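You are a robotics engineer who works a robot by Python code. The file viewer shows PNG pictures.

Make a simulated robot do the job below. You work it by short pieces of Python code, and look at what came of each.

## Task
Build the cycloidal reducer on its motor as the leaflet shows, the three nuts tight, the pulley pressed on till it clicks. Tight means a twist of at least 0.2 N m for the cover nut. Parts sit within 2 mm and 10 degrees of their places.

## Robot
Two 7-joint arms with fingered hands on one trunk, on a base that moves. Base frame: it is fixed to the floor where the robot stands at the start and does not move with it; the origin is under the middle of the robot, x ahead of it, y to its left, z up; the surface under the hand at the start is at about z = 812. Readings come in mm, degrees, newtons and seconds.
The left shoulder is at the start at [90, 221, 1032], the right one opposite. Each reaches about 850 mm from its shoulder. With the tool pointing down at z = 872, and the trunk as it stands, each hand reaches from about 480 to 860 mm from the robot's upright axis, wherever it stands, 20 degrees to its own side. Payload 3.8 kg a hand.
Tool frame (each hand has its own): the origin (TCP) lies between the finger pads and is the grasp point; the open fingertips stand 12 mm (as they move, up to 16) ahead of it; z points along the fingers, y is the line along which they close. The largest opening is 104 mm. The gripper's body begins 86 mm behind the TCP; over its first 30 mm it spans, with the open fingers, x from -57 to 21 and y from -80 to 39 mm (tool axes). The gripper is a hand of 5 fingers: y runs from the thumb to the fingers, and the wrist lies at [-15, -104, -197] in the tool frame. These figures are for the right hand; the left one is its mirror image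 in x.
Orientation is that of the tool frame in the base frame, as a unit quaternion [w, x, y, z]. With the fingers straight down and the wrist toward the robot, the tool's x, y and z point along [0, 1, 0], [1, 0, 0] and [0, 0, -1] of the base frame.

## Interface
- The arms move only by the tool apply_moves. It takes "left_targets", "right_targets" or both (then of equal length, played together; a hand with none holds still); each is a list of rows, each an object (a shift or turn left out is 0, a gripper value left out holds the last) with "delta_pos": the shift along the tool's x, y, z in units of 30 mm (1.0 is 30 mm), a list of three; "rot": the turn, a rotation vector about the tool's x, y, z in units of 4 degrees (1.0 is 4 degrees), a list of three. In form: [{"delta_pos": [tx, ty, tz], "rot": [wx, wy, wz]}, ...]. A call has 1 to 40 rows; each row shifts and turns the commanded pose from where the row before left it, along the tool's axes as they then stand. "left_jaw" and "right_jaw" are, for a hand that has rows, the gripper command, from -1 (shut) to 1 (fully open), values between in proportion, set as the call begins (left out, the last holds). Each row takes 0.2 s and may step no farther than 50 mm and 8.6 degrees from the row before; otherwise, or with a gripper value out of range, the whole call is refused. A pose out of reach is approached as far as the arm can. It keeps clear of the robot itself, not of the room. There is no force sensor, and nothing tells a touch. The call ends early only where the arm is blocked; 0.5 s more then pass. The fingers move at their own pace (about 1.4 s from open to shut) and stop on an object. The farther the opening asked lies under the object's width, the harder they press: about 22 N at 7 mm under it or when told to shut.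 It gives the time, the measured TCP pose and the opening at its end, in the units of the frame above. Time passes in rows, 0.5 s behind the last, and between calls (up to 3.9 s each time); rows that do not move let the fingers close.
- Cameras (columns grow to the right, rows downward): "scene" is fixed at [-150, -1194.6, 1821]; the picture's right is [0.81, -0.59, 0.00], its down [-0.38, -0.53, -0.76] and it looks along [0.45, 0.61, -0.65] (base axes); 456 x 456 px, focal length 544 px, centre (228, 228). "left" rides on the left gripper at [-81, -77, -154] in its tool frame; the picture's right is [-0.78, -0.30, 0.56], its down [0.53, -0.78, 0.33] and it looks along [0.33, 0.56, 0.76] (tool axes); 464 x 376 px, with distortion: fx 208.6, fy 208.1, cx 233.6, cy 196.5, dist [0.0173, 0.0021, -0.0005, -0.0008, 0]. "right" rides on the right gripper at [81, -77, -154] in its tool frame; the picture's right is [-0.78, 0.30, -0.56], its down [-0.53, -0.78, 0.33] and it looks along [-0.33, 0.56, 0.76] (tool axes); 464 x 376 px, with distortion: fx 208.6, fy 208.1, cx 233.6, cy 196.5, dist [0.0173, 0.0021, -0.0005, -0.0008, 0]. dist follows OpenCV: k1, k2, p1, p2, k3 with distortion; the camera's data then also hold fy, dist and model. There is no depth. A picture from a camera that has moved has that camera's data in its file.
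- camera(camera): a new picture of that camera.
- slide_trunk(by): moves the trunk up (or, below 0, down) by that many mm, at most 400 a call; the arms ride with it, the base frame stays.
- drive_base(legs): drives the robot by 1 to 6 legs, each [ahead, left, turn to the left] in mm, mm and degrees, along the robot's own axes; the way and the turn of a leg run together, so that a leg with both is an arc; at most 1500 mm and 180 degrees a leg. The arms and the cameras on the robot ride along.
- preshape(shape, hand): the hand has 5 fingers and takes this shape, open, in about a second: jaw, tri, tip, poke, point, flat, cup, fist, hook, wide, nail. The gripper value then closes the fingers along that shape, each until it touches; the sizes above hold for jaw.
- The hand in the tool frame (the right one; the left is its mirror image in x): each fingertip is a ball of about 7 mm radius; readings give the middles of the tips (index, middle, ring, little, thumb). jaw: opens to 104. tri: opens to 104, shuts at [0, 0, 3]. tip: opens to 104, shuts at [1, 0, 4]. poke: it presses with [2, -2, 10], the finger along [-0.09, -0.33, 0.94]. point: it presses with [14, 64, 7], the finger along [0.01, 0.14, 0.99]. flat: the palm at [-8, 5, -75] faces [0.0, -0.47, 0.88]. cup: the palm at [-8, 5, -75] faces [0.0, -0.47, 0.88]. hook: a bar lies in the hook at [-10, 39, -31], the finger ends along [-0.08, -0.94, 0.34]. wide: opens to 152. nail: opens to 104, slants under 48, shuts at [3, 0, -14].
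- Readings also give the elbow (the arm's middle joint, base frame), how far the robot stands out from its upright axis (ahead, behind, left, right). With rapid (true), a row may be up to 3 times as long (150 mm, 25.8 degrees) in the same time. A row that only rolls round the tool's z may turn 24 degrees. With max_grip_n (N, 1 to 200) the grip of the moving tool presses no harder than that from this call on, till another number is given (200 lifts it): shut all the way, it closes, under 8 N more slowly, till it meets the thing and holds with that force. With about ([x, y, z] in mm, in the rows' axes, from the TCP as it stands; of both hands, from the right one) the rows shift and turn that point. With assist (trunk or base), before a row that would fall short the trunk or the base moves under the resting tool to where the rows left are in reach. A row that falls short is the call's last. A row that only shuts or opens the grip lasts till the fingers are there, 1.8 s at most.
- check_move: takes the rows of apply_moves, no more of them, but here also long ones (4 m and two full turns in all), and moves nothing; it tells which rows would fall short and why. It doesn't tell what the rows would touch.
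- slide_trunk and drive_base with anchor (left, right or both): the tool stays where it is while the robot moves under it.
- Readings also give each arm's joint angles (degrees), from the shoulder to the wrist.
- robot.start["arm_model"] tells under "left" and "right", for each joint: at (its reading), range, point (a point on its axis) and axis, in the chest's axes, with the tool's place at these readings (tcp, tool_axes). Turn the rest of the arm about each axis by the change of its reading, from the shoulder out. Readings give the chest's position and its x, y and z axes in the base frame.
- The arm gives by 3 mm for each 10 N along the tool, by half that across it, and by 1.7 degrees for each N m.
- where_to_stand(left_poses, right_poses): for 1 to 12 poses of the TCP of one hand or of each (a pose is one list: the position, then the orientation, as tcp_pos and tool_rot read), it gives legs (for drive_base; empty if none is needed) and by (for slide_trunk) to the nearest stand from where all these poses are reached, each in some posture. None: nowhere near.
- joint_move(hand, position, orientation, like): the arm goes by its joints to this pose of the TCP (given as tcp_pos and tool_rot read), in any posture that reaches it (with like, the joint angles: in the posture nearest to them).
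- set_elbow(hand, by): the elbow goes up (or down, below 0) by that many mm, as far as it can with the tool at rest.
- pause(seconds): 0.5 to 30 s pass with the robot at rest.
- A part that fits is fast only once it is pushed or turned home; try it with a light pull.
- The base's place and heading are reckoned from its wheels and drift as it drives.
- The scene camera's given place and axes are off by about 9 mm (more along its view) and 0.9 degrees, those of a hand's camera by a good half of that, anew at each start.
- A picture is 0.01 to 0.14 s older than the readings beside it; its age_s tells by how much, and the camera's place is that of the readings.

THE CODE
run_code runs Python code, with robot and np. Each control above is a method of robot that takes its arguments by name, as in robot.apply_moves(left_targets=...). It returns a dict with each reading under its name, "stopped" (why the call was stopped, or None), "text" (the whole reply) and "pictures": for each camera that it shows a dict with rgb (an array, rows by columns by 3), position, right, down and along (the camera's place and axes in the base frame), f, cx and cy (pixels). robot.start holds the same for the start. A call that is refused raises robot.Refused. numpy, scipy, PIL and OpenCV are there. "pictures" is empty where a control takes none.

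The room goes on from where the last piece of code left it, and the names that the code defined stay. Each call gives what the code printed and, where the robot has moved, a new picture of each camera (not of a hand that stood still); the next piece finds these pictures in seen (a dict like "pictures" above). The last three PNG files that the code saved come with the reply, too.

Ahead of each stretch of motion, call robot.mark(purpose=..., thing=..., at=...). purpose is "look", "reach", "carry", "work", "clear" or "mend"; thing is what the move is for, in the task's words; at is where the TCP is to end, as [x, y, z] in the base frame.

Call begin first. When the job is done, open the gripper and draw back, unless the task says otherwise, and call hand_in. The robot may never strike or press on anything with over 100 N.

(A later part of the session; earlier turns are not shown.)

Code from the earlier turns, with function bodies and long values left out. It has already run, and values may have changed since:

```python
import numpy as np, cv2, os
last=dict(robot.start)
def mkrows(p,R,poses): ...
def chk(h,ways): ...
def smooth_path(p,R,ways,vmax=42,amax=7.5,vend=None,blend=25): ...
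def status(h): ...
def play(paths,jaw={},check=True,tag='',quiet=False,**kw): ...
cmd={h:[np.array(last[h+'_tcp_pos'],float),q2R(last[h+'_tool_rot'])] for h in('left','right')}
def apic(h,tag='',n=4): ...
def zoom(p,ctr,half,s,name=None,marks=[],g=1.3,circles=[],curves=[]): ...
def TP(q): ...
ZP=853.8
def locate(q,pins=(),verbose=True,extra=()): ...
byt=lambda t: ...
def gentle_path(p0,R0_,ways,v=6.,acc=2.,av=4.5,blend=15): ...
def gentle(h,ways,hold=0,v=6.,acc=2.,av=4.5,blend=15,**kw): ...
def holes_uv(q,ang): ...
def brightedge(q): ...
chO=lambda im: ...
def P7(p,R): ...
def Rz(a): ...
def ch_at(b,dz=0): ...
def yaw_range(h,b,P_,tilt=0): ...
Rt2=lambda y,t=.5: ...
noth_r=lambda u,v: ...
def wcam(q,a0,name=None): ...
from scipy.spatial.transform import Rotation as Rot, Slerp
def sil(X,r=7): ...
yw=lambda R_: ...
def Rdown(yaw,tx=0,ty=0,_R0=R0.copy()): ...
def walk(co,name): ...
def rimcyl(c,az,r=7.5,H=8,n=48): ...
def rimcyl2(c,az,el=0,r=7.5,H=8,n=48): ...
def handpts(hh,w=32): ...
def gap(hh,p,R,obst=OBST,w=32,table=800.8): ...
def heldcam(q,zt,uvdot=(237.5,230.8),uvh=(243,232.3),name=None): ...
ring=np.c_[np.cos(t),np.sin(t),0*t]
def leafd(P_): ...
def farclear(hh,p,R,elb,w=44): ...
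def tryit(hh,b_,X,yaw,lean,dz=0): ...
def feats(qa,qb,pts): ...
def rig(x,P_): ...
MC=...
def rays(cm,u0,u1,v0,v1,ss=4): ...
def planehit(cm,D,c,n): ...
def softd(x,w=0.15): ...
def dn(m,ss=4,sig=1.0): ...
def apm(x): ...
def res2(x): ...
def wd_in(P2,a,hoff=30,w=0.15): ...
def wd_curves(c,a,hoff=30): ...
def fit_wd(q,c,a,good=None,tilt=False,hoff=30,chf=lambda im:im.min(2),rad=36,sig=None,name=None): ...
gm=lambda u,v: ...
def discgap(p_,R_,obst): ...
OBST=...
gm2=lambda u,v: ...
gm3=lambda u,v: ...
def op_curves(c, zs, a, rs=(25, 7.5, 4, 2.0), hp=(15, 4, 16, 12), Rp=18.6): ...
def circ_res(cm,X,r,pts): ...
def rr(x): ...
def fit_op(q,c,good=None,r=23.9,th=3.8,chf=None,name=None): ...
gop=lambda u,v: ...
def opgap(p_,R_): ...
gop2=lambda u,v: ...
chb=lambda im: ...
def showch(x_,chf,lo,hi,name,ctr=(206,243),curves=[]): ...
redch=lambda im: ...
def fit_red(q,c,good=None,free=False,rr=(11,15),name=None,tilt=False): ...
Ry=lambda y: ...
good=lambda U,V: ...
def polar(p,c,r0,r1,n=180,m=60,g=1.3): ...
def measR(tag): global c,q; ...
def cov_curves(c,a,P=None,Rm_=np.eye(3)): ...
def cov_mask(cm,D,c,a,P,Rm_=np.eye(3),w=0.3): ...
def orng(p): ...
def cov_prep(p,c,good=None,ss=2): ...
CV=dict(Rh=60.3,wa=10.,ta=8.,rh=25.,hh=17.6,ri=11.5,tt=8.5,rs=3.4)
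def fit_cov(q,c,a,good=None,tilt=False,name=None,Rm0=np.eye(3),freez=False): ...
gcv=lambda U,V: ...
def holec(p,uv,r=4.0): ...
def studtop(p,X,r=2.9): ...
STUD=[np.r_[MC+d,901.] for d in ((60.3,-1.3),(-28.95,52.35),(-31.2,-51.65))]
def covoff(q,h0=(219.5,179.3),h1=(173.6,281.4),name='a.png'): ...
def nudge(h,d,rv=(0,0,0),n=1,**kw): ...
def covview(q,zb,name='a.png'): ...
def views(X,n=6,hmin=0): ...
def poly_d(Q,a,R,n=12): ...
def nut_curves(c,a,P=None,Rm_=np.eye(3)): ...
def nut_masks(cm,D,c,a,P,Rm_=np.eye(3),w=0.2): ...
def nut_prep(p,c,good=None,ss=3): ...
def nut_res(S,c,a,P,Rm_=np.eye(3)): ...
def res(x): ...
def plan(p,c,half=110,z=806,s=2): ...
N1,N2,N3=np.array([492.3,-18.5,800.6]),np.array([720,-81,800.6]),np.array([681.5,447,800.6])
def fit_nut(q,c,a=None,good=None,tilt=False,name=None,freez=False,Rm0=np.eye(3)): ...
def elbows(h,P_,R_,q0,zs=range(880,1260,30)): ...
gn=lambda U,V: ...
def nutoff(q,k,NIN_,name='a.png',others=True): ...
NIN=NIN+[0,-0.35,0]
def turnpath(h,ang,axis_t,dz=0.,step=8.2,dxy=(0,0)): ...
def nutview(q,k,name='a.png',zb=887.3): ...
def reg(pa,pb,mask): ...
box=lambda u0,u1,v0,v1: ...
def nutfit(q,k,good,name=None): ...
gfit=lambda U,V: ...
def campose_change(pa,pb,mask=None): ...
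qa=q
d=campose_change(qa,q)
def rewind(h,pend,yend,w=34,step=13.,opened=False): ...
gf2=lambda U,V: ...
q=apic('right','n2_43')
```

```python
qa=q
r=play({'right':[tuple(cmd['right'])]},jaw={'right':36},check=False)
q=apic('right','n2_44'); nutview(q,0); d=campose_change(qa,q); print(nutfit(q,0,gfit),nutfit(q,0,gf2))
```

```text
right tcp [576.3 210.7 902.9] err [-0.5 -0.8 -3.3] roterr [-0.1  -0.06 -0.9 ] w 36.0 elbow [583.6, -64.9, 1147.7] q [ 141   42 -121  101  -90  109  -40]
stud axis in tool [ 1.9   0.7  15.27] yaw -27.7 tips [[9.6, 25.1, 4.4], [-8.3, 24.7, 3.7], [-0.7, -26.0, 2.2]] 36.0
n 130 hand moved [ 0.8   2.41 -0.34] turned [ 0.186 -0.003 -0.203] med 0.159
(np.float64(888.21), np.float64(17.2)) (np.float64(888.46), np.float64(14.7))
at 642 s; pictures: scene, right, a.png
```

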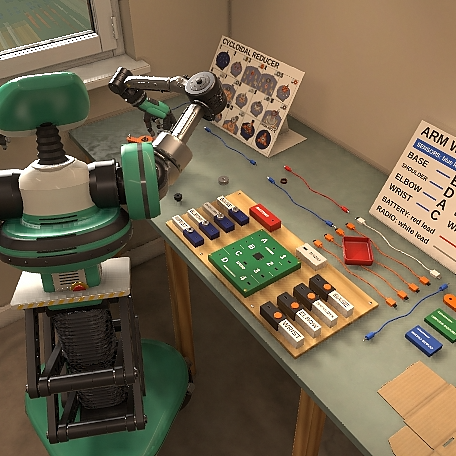

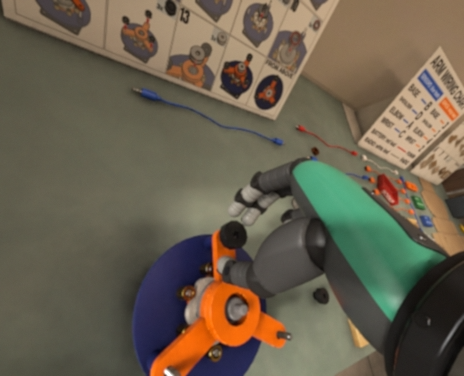

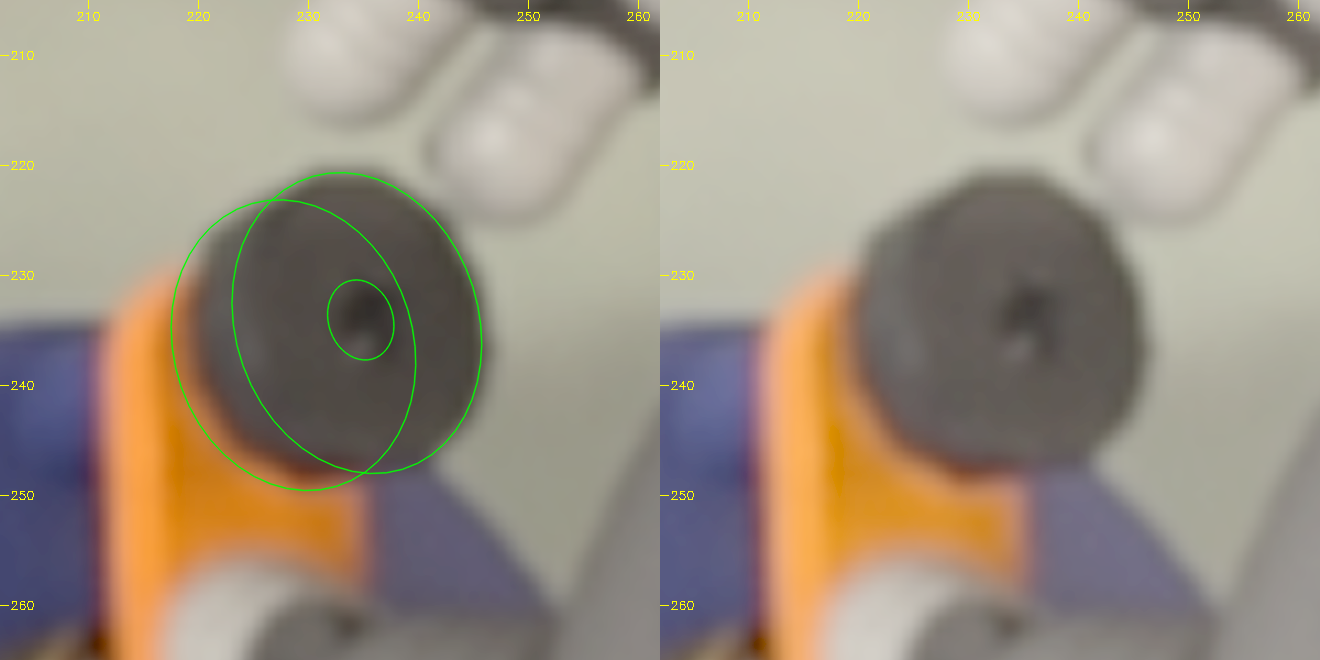

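```python
def cmd_for(h,k,yaw,axis_t,err,ztcp):
    """command that puts stud k at axis_t (tool x,y) for this yaw, given the hand's present landing error"""
    R=Rdown(yaw); return np.r_[STUD[k][:2]-(R@np.r_[axis_t,0])[:2],ztcp]-err
err=TP(q)[0]-cmd['right'][0]; print(err)
AX=np.array([-1.8,1.8])
pe=cmd_for('right',0,22,AX,np.array([0.3,-0.8,-3.6]),902.4); print(pe,cmd['right'][0])
r=rewind('right',pe,22,opened=True)
q=apic('right','n2_45'); nutview(q,0,None or 'b.png'); print('open',nutfit(q,0,gfit),nutfit(q,0,gf2))
```

```text
[-0.48424972 -2.7832172  -3.62897189]
[575.19137643 211.89552949 906.        ] [576.79246172 211.54366712 906.2       ]
right tcp [576.3 211.6 902. ] err [ 1.1 -0.3 -4. ] roterr [-0.06 -0.09 -0.65] w 36.3 elbow [607.4, -144.8, 1124.2] q [ 148   59 -122  120 -108   89  -82]
stud axis in tool [-1.64  3.1  15.11] yaw 21.5 tips [[9.6, 25.1, 4.4], [-8.3, 24.7, 3.7], [-0.7, -26.0, 2.2]] 36.3
open (np.float64(887.56), np.float64(16.9)) (np.float64(887.66), np.float64(18.0))
at 644 s; pictures: scene, right, b.png
```

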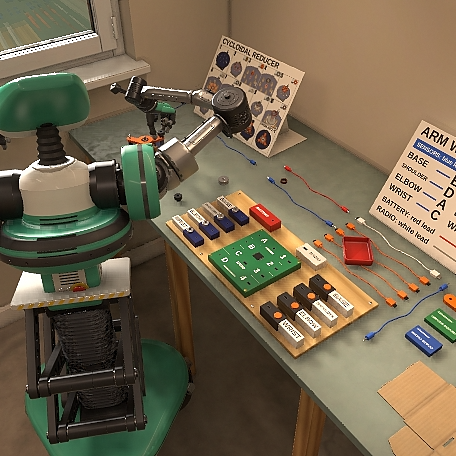

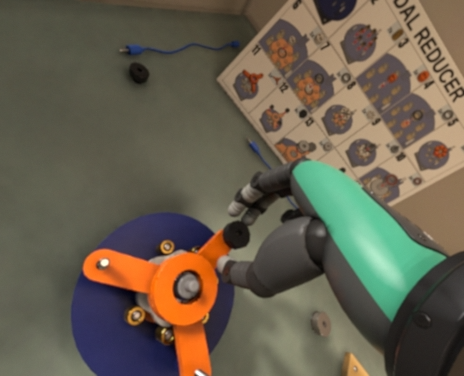

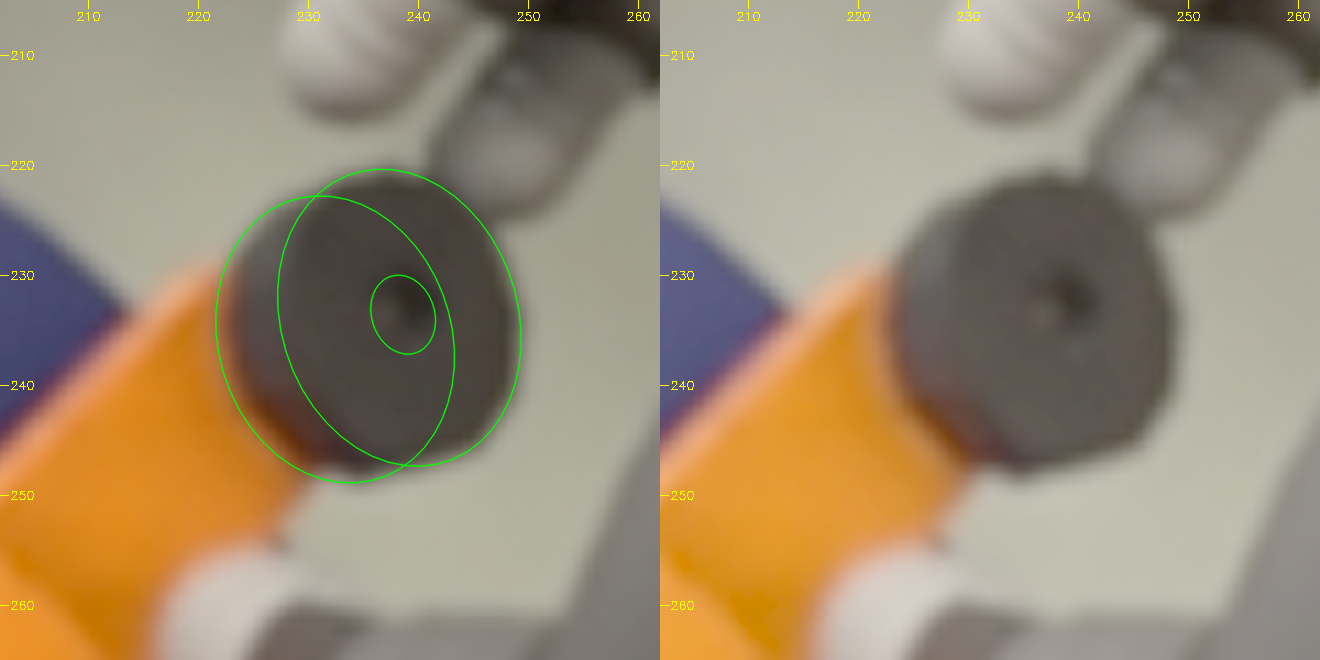

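```python
r=play({'right':[tuple(cmd['right'])]},jaw={'right':0},check=False,max_grip_n=200)
q0_=apic('right','n2_46'); nutview(q0_,0,'b.png'); print('closed',nutfit(q0_,0,gfit),nutfit(q0_,0,gf2)); campose_change(q,q0_)
r=play({'right':turnpath('right',-22,np.r_[AX,15],step=6)})
q=apic('right','n2_47'); nutview(q,0); print(nutfit(q,0,gfit),nutfit(q,0,gf2),'free',(17-22)%30)
```

```text
right tcp [576.5 212.  901.8] err [ 1.3  0.1 -4.2] roterr [-0.06 -0.09 -0.49] w 19.2 elbow [607.4, -144.8, 1124.2] q [ 148   59 -122  120 -108   89  -82]
stud axis in tool [-1.95  2.79 14.96] yaw 21.5 tips [[8.9, 16.1, 4.1], [-9.3, 17.8, 4.5], [0.3, -16.3, 2.9]] 19.2
closed (np.float64(887.29), np.float64(17.3)) (np.float64(887.41), np.float64(17.9))
n 93 hand moved [ 0.23  0.29 -0.05] turned [ 0.057  0.034 -0.074] med 0.1
right tcp [574.8 213.8 902.3] err [-0.9  1.1 -3.7] roterr [ 0.16 -0.32 -0.16] w 16.3 elbow [597.2, -103.2, 1140.1] q [ 143   51 -121  113 -102   99  -62]
stud axis in tool [-3.04  3.11 14.75] yaw -0.1 tips [[10.2, 14.1, 4.0], [-9.6, 17.7, 4.2], [-4.2, -13.9, 2.0]] 16.3
(np.float64(888.5), np.float64(14.7)) (np.float64(888.62), np.float64(12.5)) free 25
at 646 s; pictures: scene, right, b.png, a.png
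```

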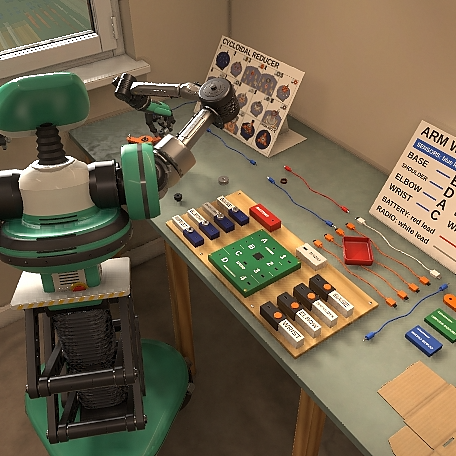

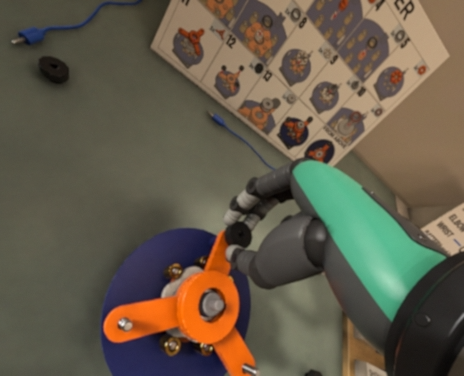

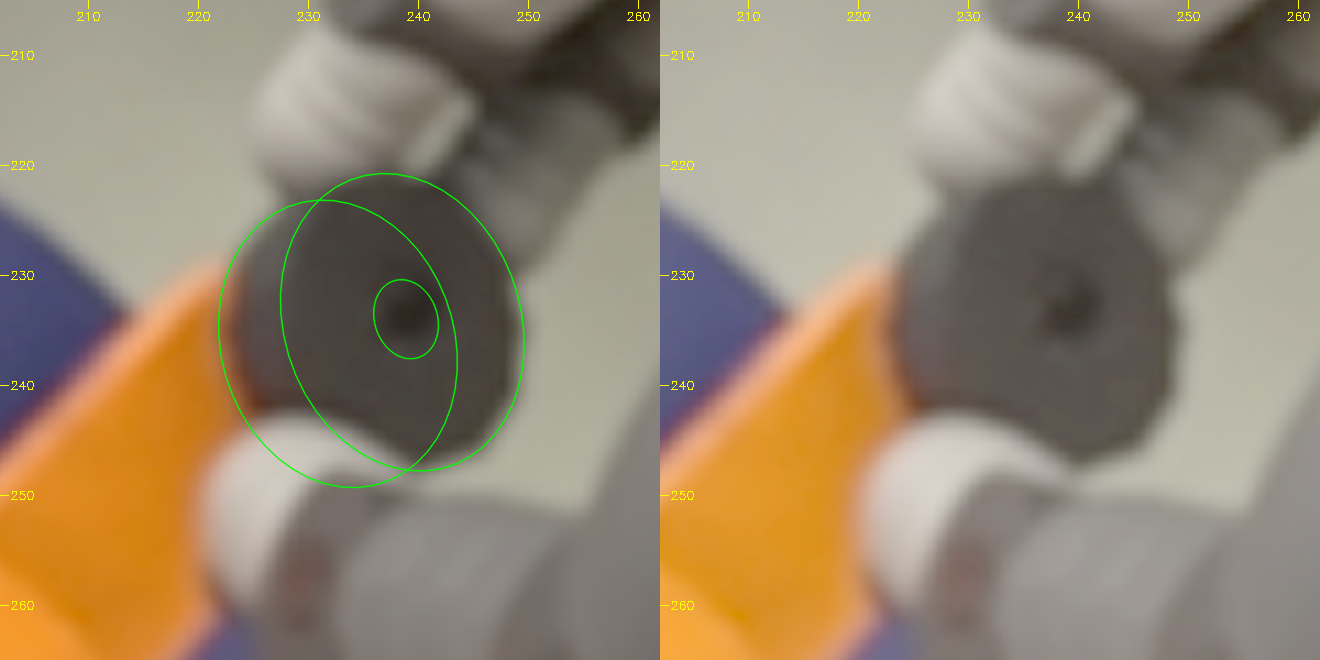

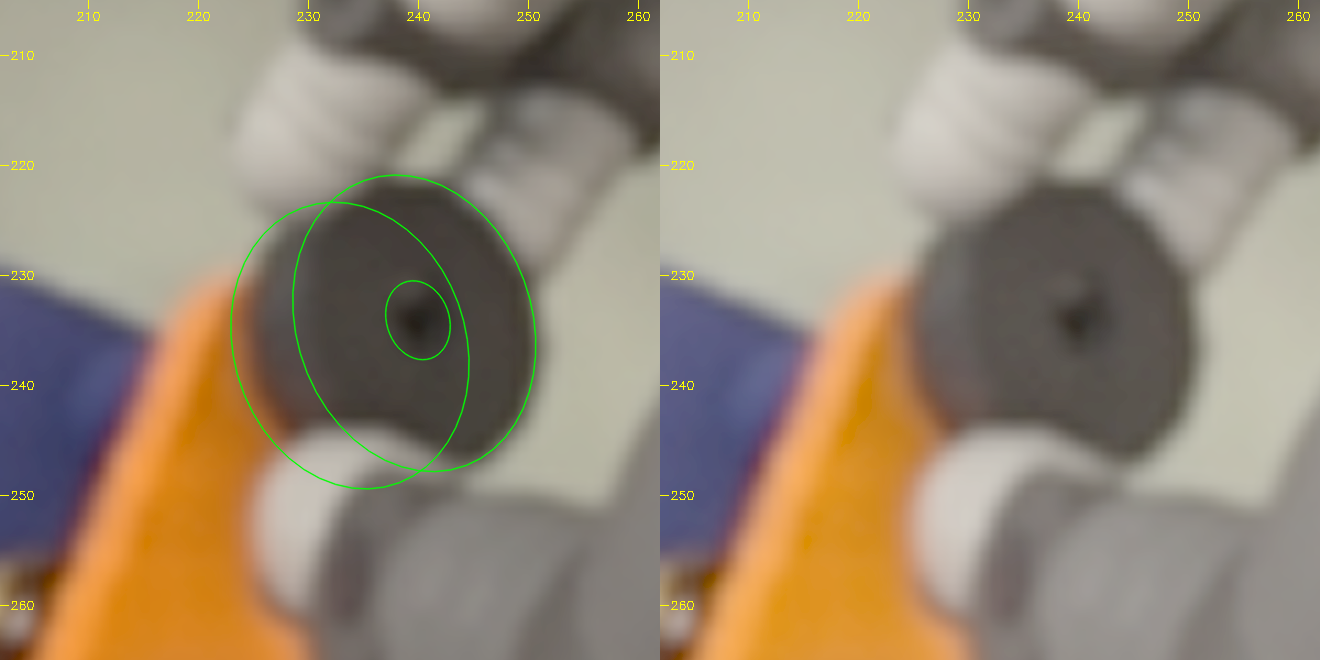

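```python
r=play({'right':turnpath('right',-14,np.array([-2.8,2.2,15]),step=7)})
q=apic('right','n2_48'); nutview(q,0); print(nutfit(q,0,gfit),nutfit(q,0,gf2))
```

```text
right tcp [576.2 212.5 902.3] err [-0.3 -0.6 -3.7] roterr [ 0.3  -0.2   0.19] w 16.4 elbow [590.1, -82.5, 1143.7] q [ 141   46 -120  107  -97  104  -51]
stud axis in tool [-2.41  2.1  14.72] yaw -13.7 tips [[8.7, 13.9, 3.8], [-9.6, 17.7, 4.2], [-6.1, -14.8, 2.3]] 16.4
(np.float64(888.74), np.float64(15.2)) (np.float64(888.91), np.float64(17.0))
at 648 s; pictures: scene, right, a.png
```

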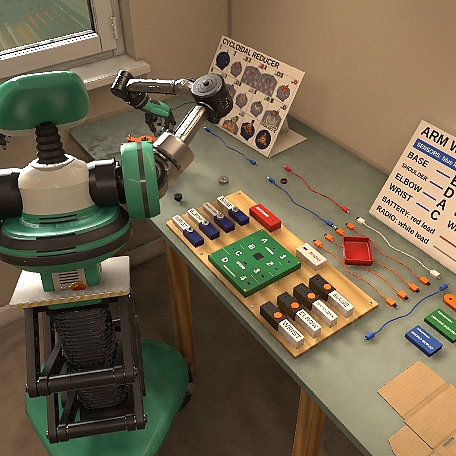

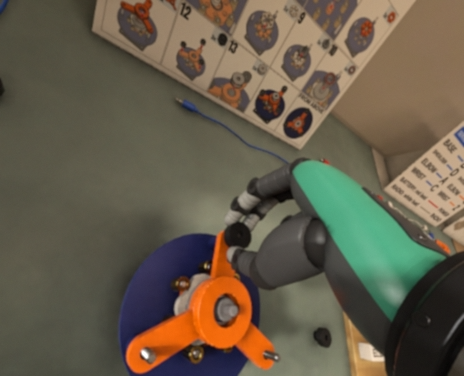

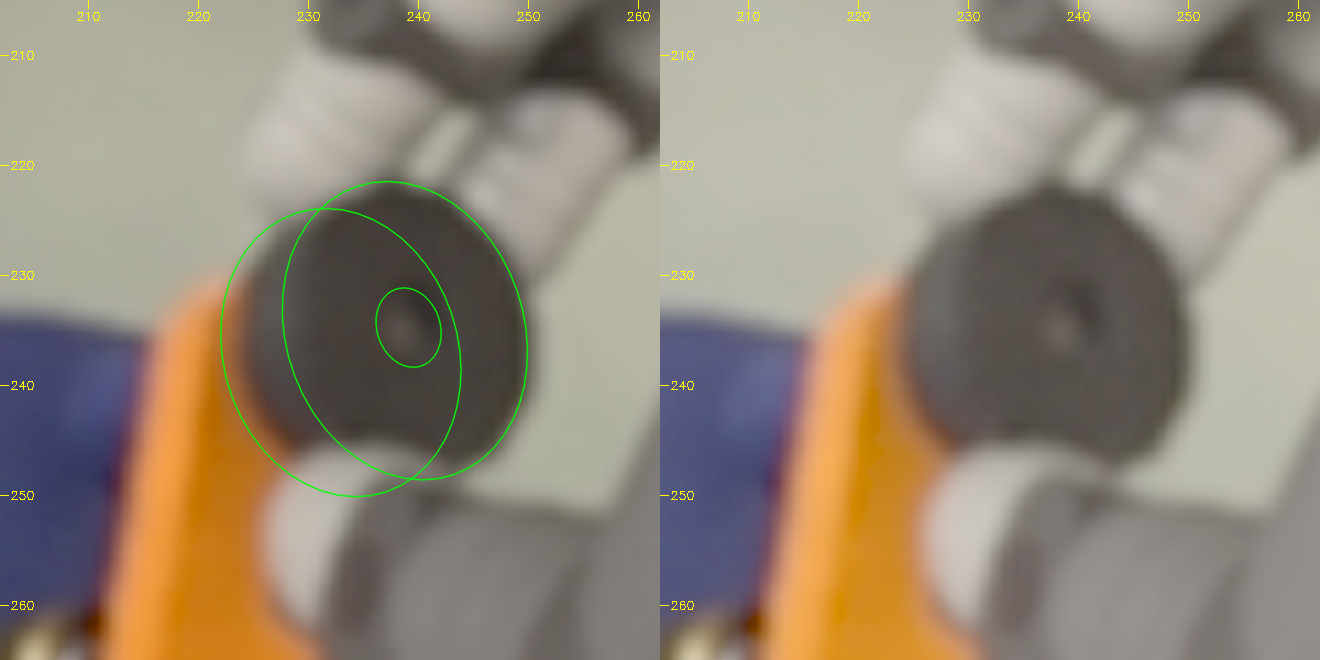

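```python
qa=q
robot.mark(purpose='clear',thing='first nut',at=[578,210,935])
r=play({'right':[tuple(cmd['right'])]},jaw={'right':38},check=False)
q=apic('right','n2_49'); nutview(q,0); d=campose_change(qa,q); print('twist about',round(-d[5]/1.7,2),nutfit(q,0,gfit),nutfit(q,0,gf2))
```

```text
right tcp [577.1 211.5 901.6] err [ 0.6 -1.6 -4.4] roterr [ 0.07 -0.09 -0.38] w 37.8 elbow [588.5, -81.8, 1142.2] q [ 141   46 -120  107  -97  104  -51]
stud axis in tool [-0.73  0.78 14.12] yaw -14.3 tips [[9.1, 26.3, 4.3], [-8.8, 26.3, 3.9], [0.1, -26.1, 2.8]] 37.8
n 122 hand moved [ 1.07 -2.05 -0.51] turned [-0.163  0.055 -0.642] med 0.083
twist about 0.38 (np.float64(888.39), np.float64(15.7)) (np.float64(888.53), np.float64(16.3))
at 649 s; pictures: scene, right, a.png
```

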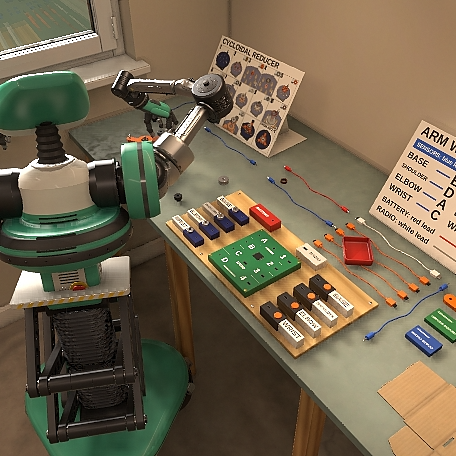

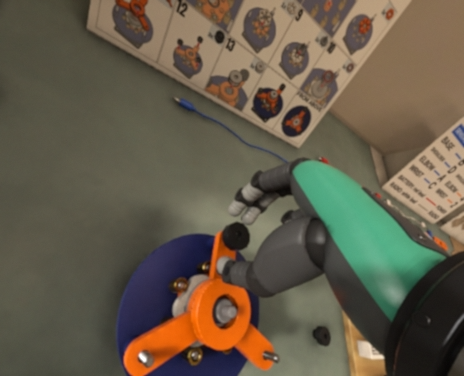

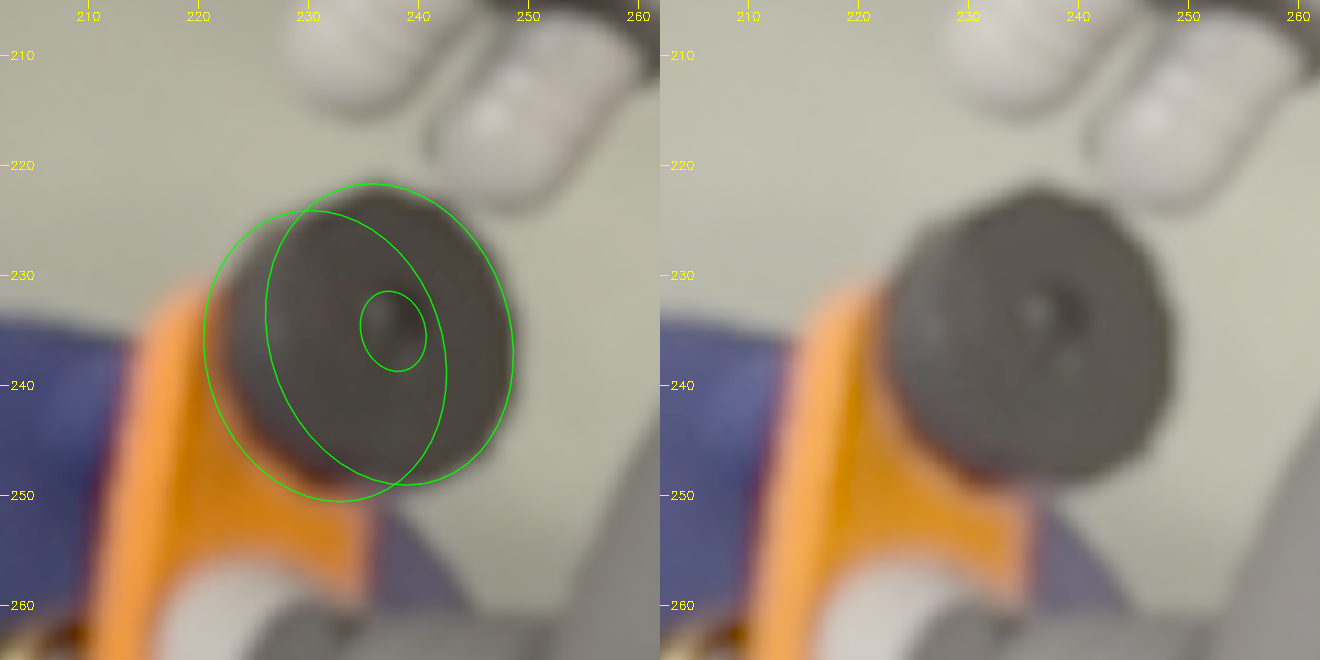

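```python
DONE=[0]
import re
def short(t):
    m=re.search(r'would fall short: row ([\d, ]+(?:to \d+)?).*?\((.*)',t,re.S)
    return 'ok' if 'every row' in t else t.split('\n')[0][:230]
p,Rc=cmd['right']
for k in (1,2):
    for sgn in (1,-1):
        ys=list(np.arange(-10,-141,-10)) if sgn<0 else list(np.arange(-10,121,10))
        ways=[(p+[0,0,30],Rc),(np.r_[STUD[k][:2],935],Rdown(-10))]+[(np.r_[STUD[k][:2],907],Rdown(y)) for y in ys]
        print('right stud',k,sgn,ys[0],short(chk('right',ways)))
for y in (-60,-75,-90):
    print('right nut1',y,short(chk('right',[(p+[0,0,30],Rc),(np.array([540,80,930.]),Rdown(-50)),(np.r_[N1[:2],870],Rdown(y)),(np.r_[N1[:2],818],Rdown(y))])))
print(cmd['left'][0],yw(cmd['left'][1]),last['left_joint angles'],last['left_elbow'])
for y in (0,20,40,60):
    print('left nut3',y,short(chk('left',[(np.array([400,420,930.]),Rdown(45)),(np.r_[N3[:2],870],Rdown(y)),(np.r_[N3[:2],818],Rdown(y))])))
```

```text
right stud 1 1 -10 right hand would fall short: row 15, 16 (row 15: joint 7 at its end (1 is at the shoulder); short by 0.0 mm and 4.0 degrees; another posture of the arm reaches the last pose; with assist the robot looks for a place from which the 
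right stud 1 -1 -10 ok
right stud 2 1 -10 right hand would fall short: row 15, 16 (row 15: joint 7 at its end (1 is at the shoulder); short by 0.0 mm and 6.0 degrees; another posture of the arm reaches the last pose; with assist the robot looks for a place from which the 
right stud 2 -1 -10 ok
right nut1 -60 right hand would fall short: row 4 (row 4: joint 4, 6 at its end (1 is at the shoulder); short by 26.0 mm and 0.0 degrees; the last pose is in reach with the trunk moved by 50.0 mm; with assist the robot looks for a place from whi
right nut1 -75 ok
right nut1 -90 ok
[125.97101512 384.29830077 945.        ] 68.2 [131.6, 69.9, -95.0, 130.8, 74.9, -83.2, 66.3] [-248.4, 257.4, 1083.7]
left nut3 0 left hand would fall short: row 2, 3 (row 2: the arm is stretched; short by 154.0 mm and 23.0 degrees; no clear posture reaches the last pose from here; it does with the base 300.0 mm ahead and 0.0 to the left; with assist the rob
left nut3 20 left hand would fall short: row 2, 3 (row 2: joint 2 at its end (1 is at the shoulder); short by 148.0 mm and 12.0 degrees; no clear posture reaches the last pose from here; it does with the base 141.0 mm ahead and -141.0 to the l
left nut3 40 left hand would fall short: row 2, 3 (row 2: joint 2 at its end (1 is at the shoulder); short by 146.0 mm and 3.0 degrees; no clear posture reaches the last pose from here; it does with the base 141.0 mm ahead and -141.0 to the le
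left nut3 60 left hand would fall short: row 2, 3 (row 2: joint 2 at its end (1 is at the shoulder); short by 148.0 mm and 8.0 degrees; no clear posture reaches the last pose from here; it does with the base 141.0 mm ahead and -141.0 to the le
at 649 s; pictures: scene
```

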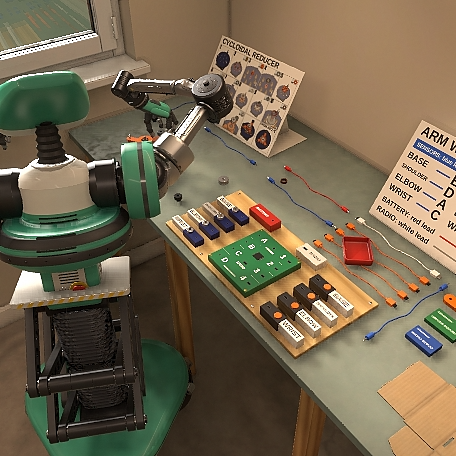

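```python
OBST=OBST[:8]+[(MC,25,897.),(MC,4,907.),(STUD[0][:2],13,905.),(np.array([668.,-28]),19,816)]
robot.mark(purpose='reach',thing='second nut',at=[492,-18,816])
p,Rc=cmd['right']
ways=[(p+[0,0,26],Rc,14),(np.array([545,90,930.]),Rdown(-55)),(np.r_[N1[:2]+[0,2],856],Rdown(-82))]
path=smooth_path(p,Rc,ways,blend=14); print([round(gap('right',p_+[0,0,-4],R_,OBST,w=38)) for p_,R_ in path])
r=play({'right':path})
q=apic('right','n1_1'); c,a,x=fit_nut(q,N1,name='a.png',good=lambda U,V:V<262); tp,R=TP(q); print(c,a,R.T@(c+[0,0,12]-tp))
```

```text
[6, 14, 18, 19, 28, 41, 49, 57, 64, 68, 49, 38]
right tcp [492.5 -17.4 851. ] err [ 0.2 -0.9 -5. ] roterr [ 0.02 -0.34 -0.78] w 37.2 elbow [618.5, -200.8, 1090.5] q [ 151   73 -132  138  -64  115   29]
[492.1085673  -19.66306074 800.6       ] -8.17731321146994 [-0.27868664  2.75126062 38.35729832]
at 652 s; pictures: scene, right, a.png
```

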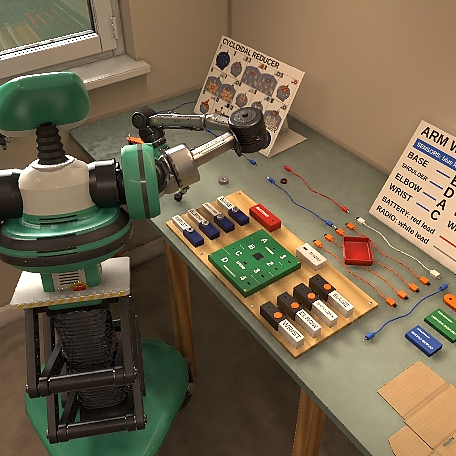

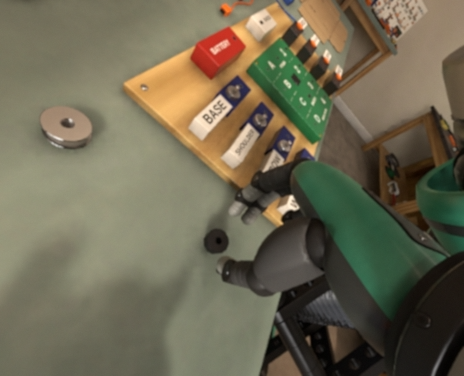

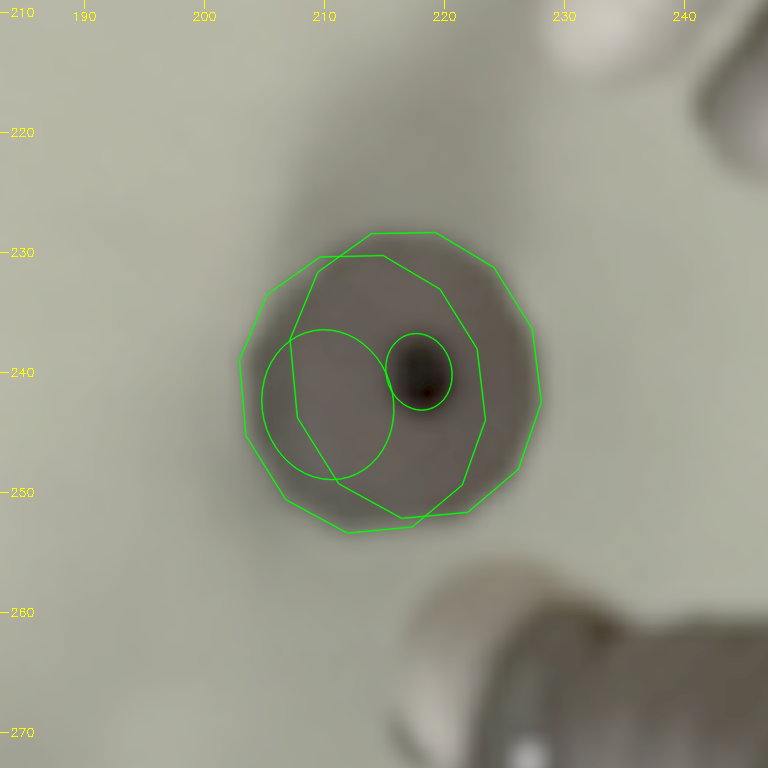

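```python
d=R@(R.T@(c+[0,0,12]-tp)-[0,1.3,3.0]); print(d)
p,Rc=cmd['right']
r=gentle('right',[(p+d,Rc)],v=12,acc=4,max_grip_n=5)
q=apic('right','n1_2'); c,a,x=fit_nut(q,c,a,good=gn,name='b.png'); tp,R=TP(q); e=R.T@(c+[0,0,12]-tp); print(c,a,e)
if r is not None and abs(e[0])<1.8 and abs(e[1]-1.3)<2.2 and abs(e[2]-3)<1.6:
    r=play({'right':[tuple(cmd['right'])]},jaw={'right':12},check=False,max_grip_n=5)
    q=apic('right','n1_3'); print(q['tips'][[0,1,4]],q['w'])
    c,a,x=fit_nut(q,c,a,name='a.png',good=gn); tp,R=TP(q); print(c,a,x,R.T@(c+[0,0,12]-tp))
```

```text
[  0.10332156  -1.44344911 -35.3585654 ]
rows 5
right tcp [491.9 -19.7 816.5] err [-0.5 -1.8 -4.1] roterr [-0.09 -0.35 -0.66] w 37.2 elbow [618.1, -201.1, 1076.1] q [ 143   74 -131  138  -71  112   29]
[490.88250635 -20.26867264 800.6       ] -8.135543918708745 [-0.69020318  0.6828687   3.72855813]
right tcp [492.  -19.5 816.4] err [-0.4 -1.6 -4.2] roterr [ 0.02 -0.34 -0.66] w 20.2 elbow [618.1, -201.1, 1076.1] q [ 143   74 -131  138  -71  112   29]
[[  9.4  18.    3.8]
 [ -7.8  17.5   3.4]
 [ -0.1 -17.4   2.7]] 20.2
[491.00032157 -22.09722401 800.6       ] -7.273847221191598 [0. 0. 0.] [-0.93497628  2.73310692  3.63153335]
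at 655 s; pictures: scene, right, b.png, a.png
```

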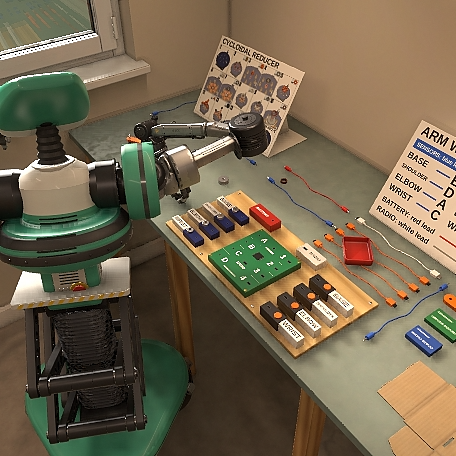

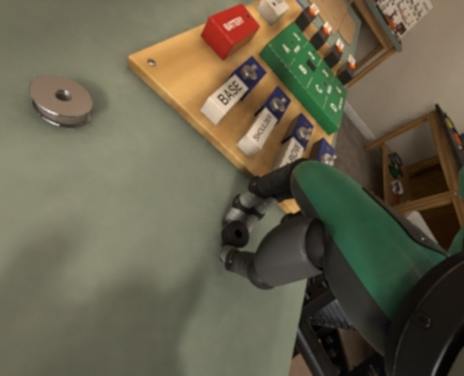

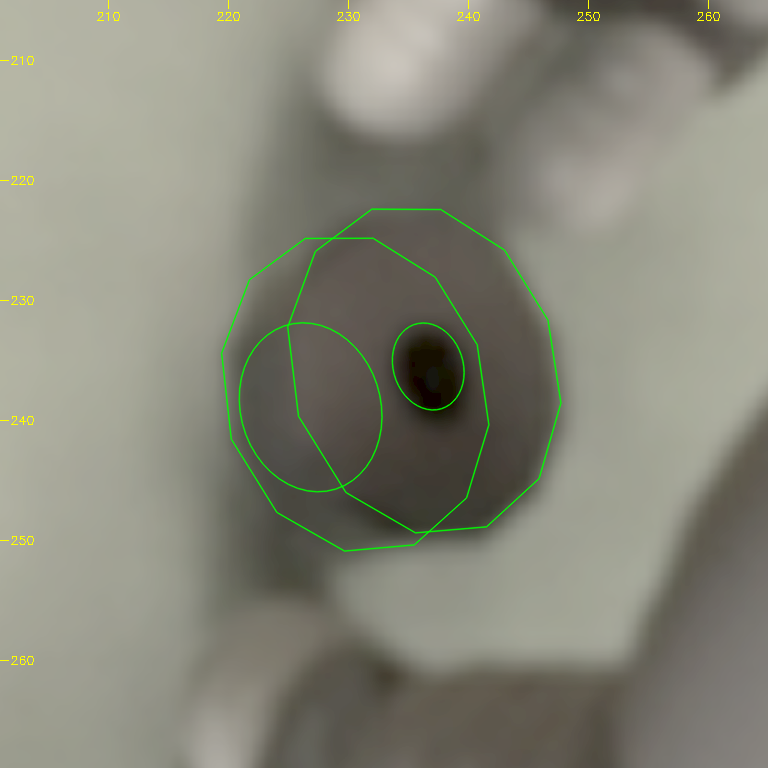

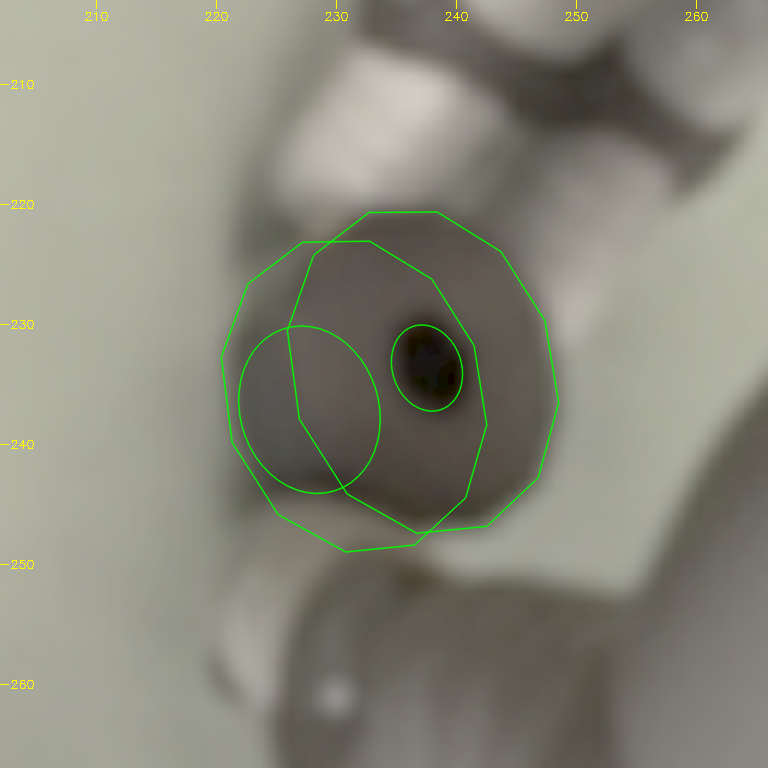

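```python
robot.mark(purpose='carry',thing='second nut',at=[486,160,906])
NIN=np.array([-0.3,1.9,15.0]); qn5=q
p,Rc=cmd['right']; Y0=96; Rn=Rdown(Y0); Ph=np.r_[STUD[2][:2],907.5]-Rn@NIN-np.array([0.3,-1,-4])
ways=[(p+[0,2,22],Rc),(np.array([505,55,905.]),Rdown(-72)),(np.array([520,130,938.]),Rdown(-30)),(np.array([515,170,938.]),Rdown(40)),(Ph,Rn)]
path=gentle_path(p,Rc,ways,20,4,7,20); print(len(path),[round(gap('right',p_+[0,0,-4],R_,OBST,w=22)) for p_,R_ in path])
print(short(robot.check_move(right_targets=mkrows(p,Rc,path))['text']))
```

```text
34 [6, 14, 25, 36, 49, 62, 62, 59, 57, 50, 42, 33, 28, 26, 25, 23, 22, 22, 21, 21, 21, 21, 21, 19, 18, 18, 17, 17, 17, 16, 16, 16, 16, 16]
ok
at 655 s; pictures: scene
```

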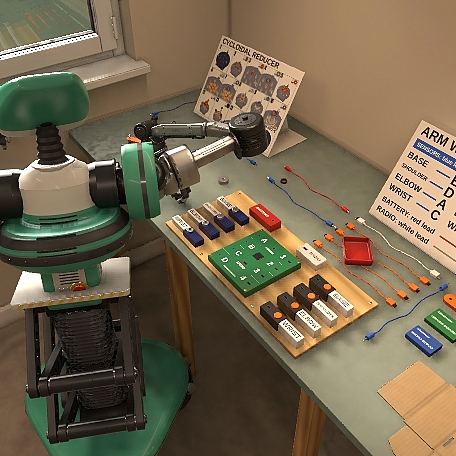

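```python
r=play({'right':path[:24]})
if last['right_elbow'][2]>1010:
    r=play({'right':path[24:]})
    q=apic('right','n1_4'); print(q['tips'][[0,1,4]],q['w']); e=nutoff(q,2,NIN,others=False)
    cur=cov_curves(np.r_[MC,879.3],-1.1,CV)
    zoom(q,(232,190),100,4,'b.png',curves=cur[:2]+[cu for i,cu in enumerate(cur[4:]) if i%3!=1]+[s+3*ring for s in STUD]+[np.r_[MC,ZP]+70*ring],g=1.1);
```

```text
right tcp [515.3 168.1 932.6] err [ 0.9 -1.2 -5.1] roterr [-0.1  -0.21 -0.39] w 18.3 elbow [615.3, -191.6, 1108.7] q [ 150   69 -114  135 -105   89  -95]
right tcp [486.9 158.9 923.1] err [ 1.   0.1 -3.4] roterr [ 0.02 -0.46 -0.84] w 18.3 elbow [612.9, -248.6, 1054.7] q [ 144   85 -110  134  -88   65 -160]
[[  8.6  16.7   3.9]
 [ -7.8  17.5   3.4]
 [ -0.1 -17.4   2.7]] 18.3
d [-1.12 -0.84 -0.21 -0.03 -0.    0.01] nut bottom [485.67 159.29 907.72] off [-0.67 -0.46  6.72] axis [ 0.007 -0.001]
at 663 s; pictures: scene, right, a.png, b.png
```

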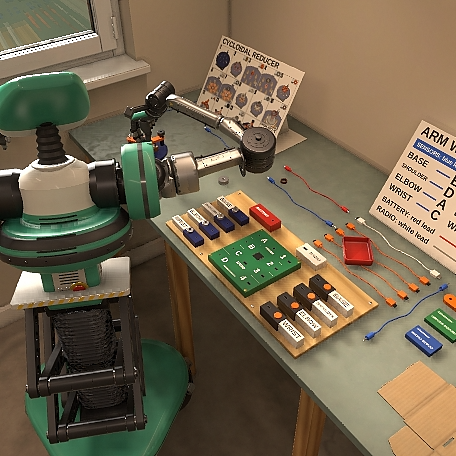

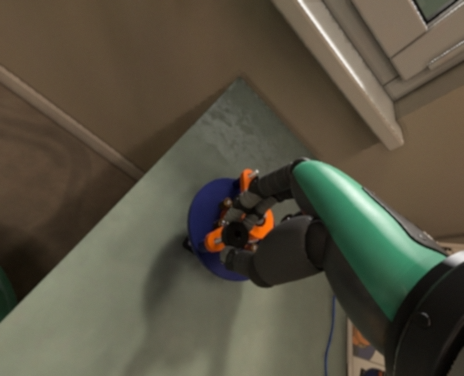

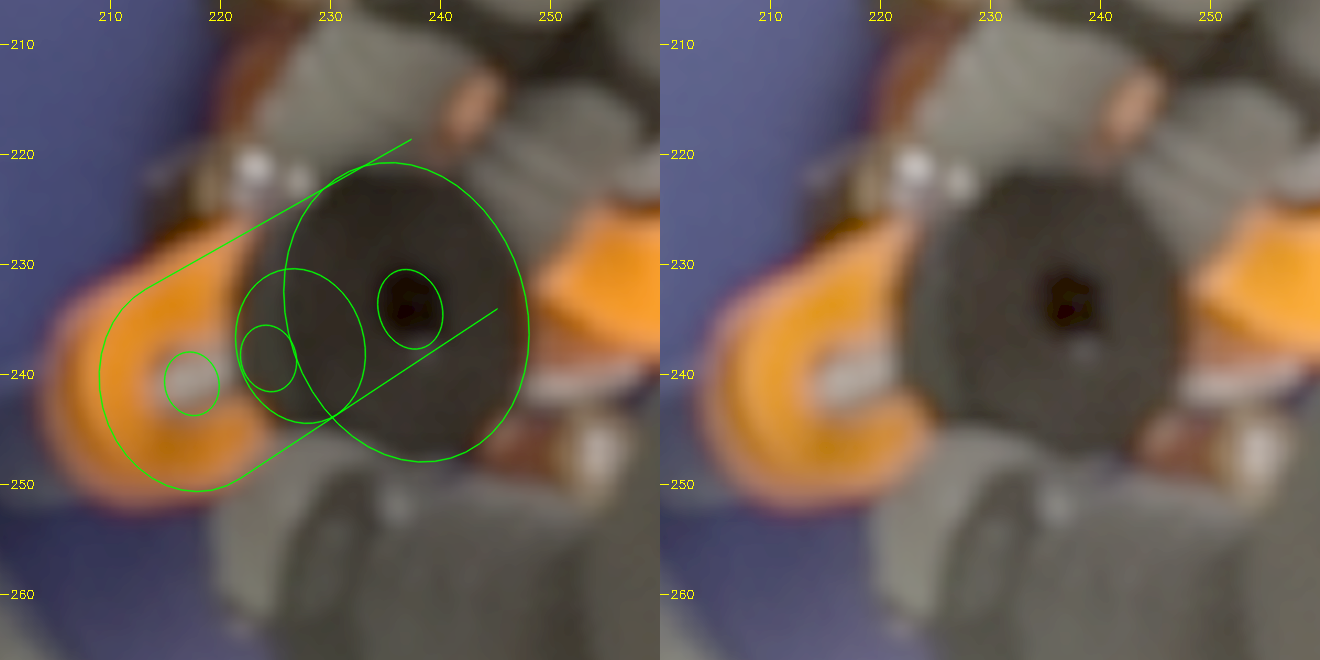

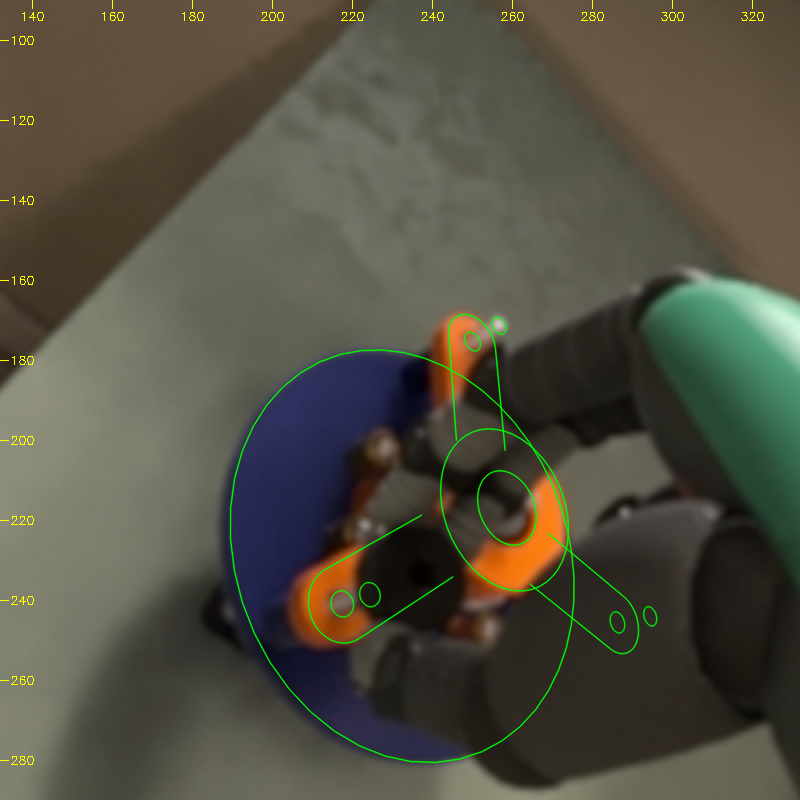

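```python
nudge('right',[0.2,0.1,-10.0],n=4)
q=apic('right','n1_5'); print(q['tips'][[0,1,4]]); e=nutoff(q,2,NIN,others=False)
```

```text
right tcp [487.3 159.7 910.4] err [ 1.2  0.8 -6.1] roterr [-0.1  -0.35 -0.73] w 17.5 elbow [611.9, -252.2, 1051.7] q [ 143   85 -110  135  -89   64 -160]
[[  8.6  16.7   3.9]
 [ -9.6  16.    3.6]
 [ -0.1 -17.4   2.7]]
d [-0.33 -1.79 -0.29 -0.02 -0.01 -0.  ] nut bottom [486.02 159.85 896.18] off [-0.31  0.09 -4.82] axis [ 0.006 -0.002]
at 664 s; pictures: scene, right, a.png
```

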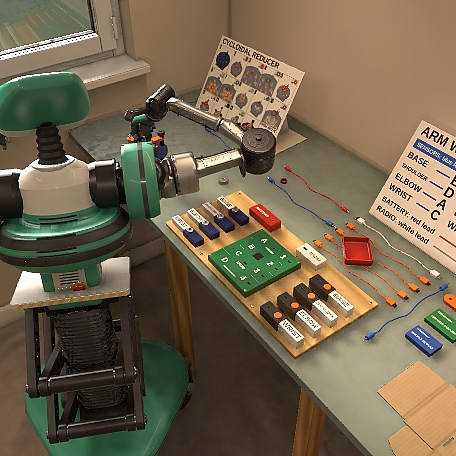

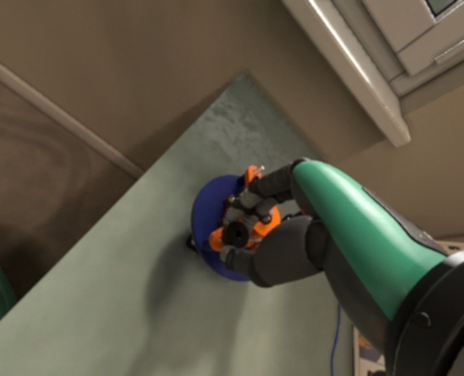

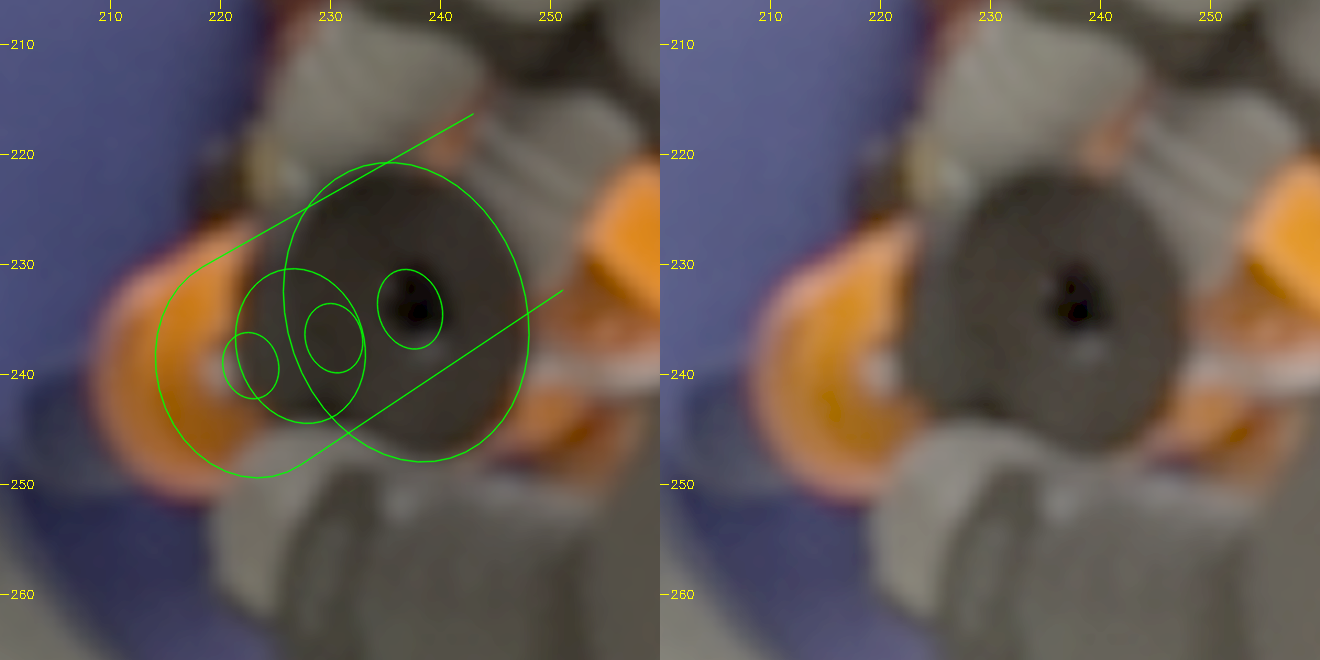

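```python
nudge('right',[0,0,-7.0],n=3)
q=apic('right','n1_6'); e=nutoff(q,2,NIN,others=False,name='b.png')
robot.mark(purpose='work',thing='second nut',at=[486,160,903])
PS=cmd['right'][0].copy()
path=turnpath('right',-230,NIN,dz=-0.8); print(len(path),min(round(gap('right',p_+[0,0,-4],R_,OBST,w=34),1) for p_,R_ in path))
r=play({'right':path},max_grip_n=10,jaw={'right':10})
q=apic('right','n1_7'); nutview(q,2)
```

```text
right tcp [487.8 158.8 903.9] err [ 1.7 -0.1 -5.6] roterr [ 0.01 -0.23 -0.96] w 18.9 elbow [613.5, -254.3, 1045.4] q [ 142   86 -111  135  -90   63 -160]
d [-0.98 -0.96 -0.32 -0.02 -0.    0.01] nut bottom [486.15 159.39 889.41] off [ -0.18  -0.36 -11.59] axis [ 0.005 -0.001]
30 1.6
right tcp [489.8 161.  904.8] err [ 2.  -1.  -3.9] roterr [-0.4  -0.08 -0.56] w 17.8 elbow [582.0, -75.5, 1153.7] q [ 144   44 -129   93  -34  101   55]
stud axis in tool [-1.3   2.08 17.94] yaw -134.5 tips [[8.1, 17.2, 4.6], [-9.6, 16.0, 3.6], [-0.5, -16.6, 2.5]] 17.8
at 671 s; pictures: scene, right, b.png, a.png
```

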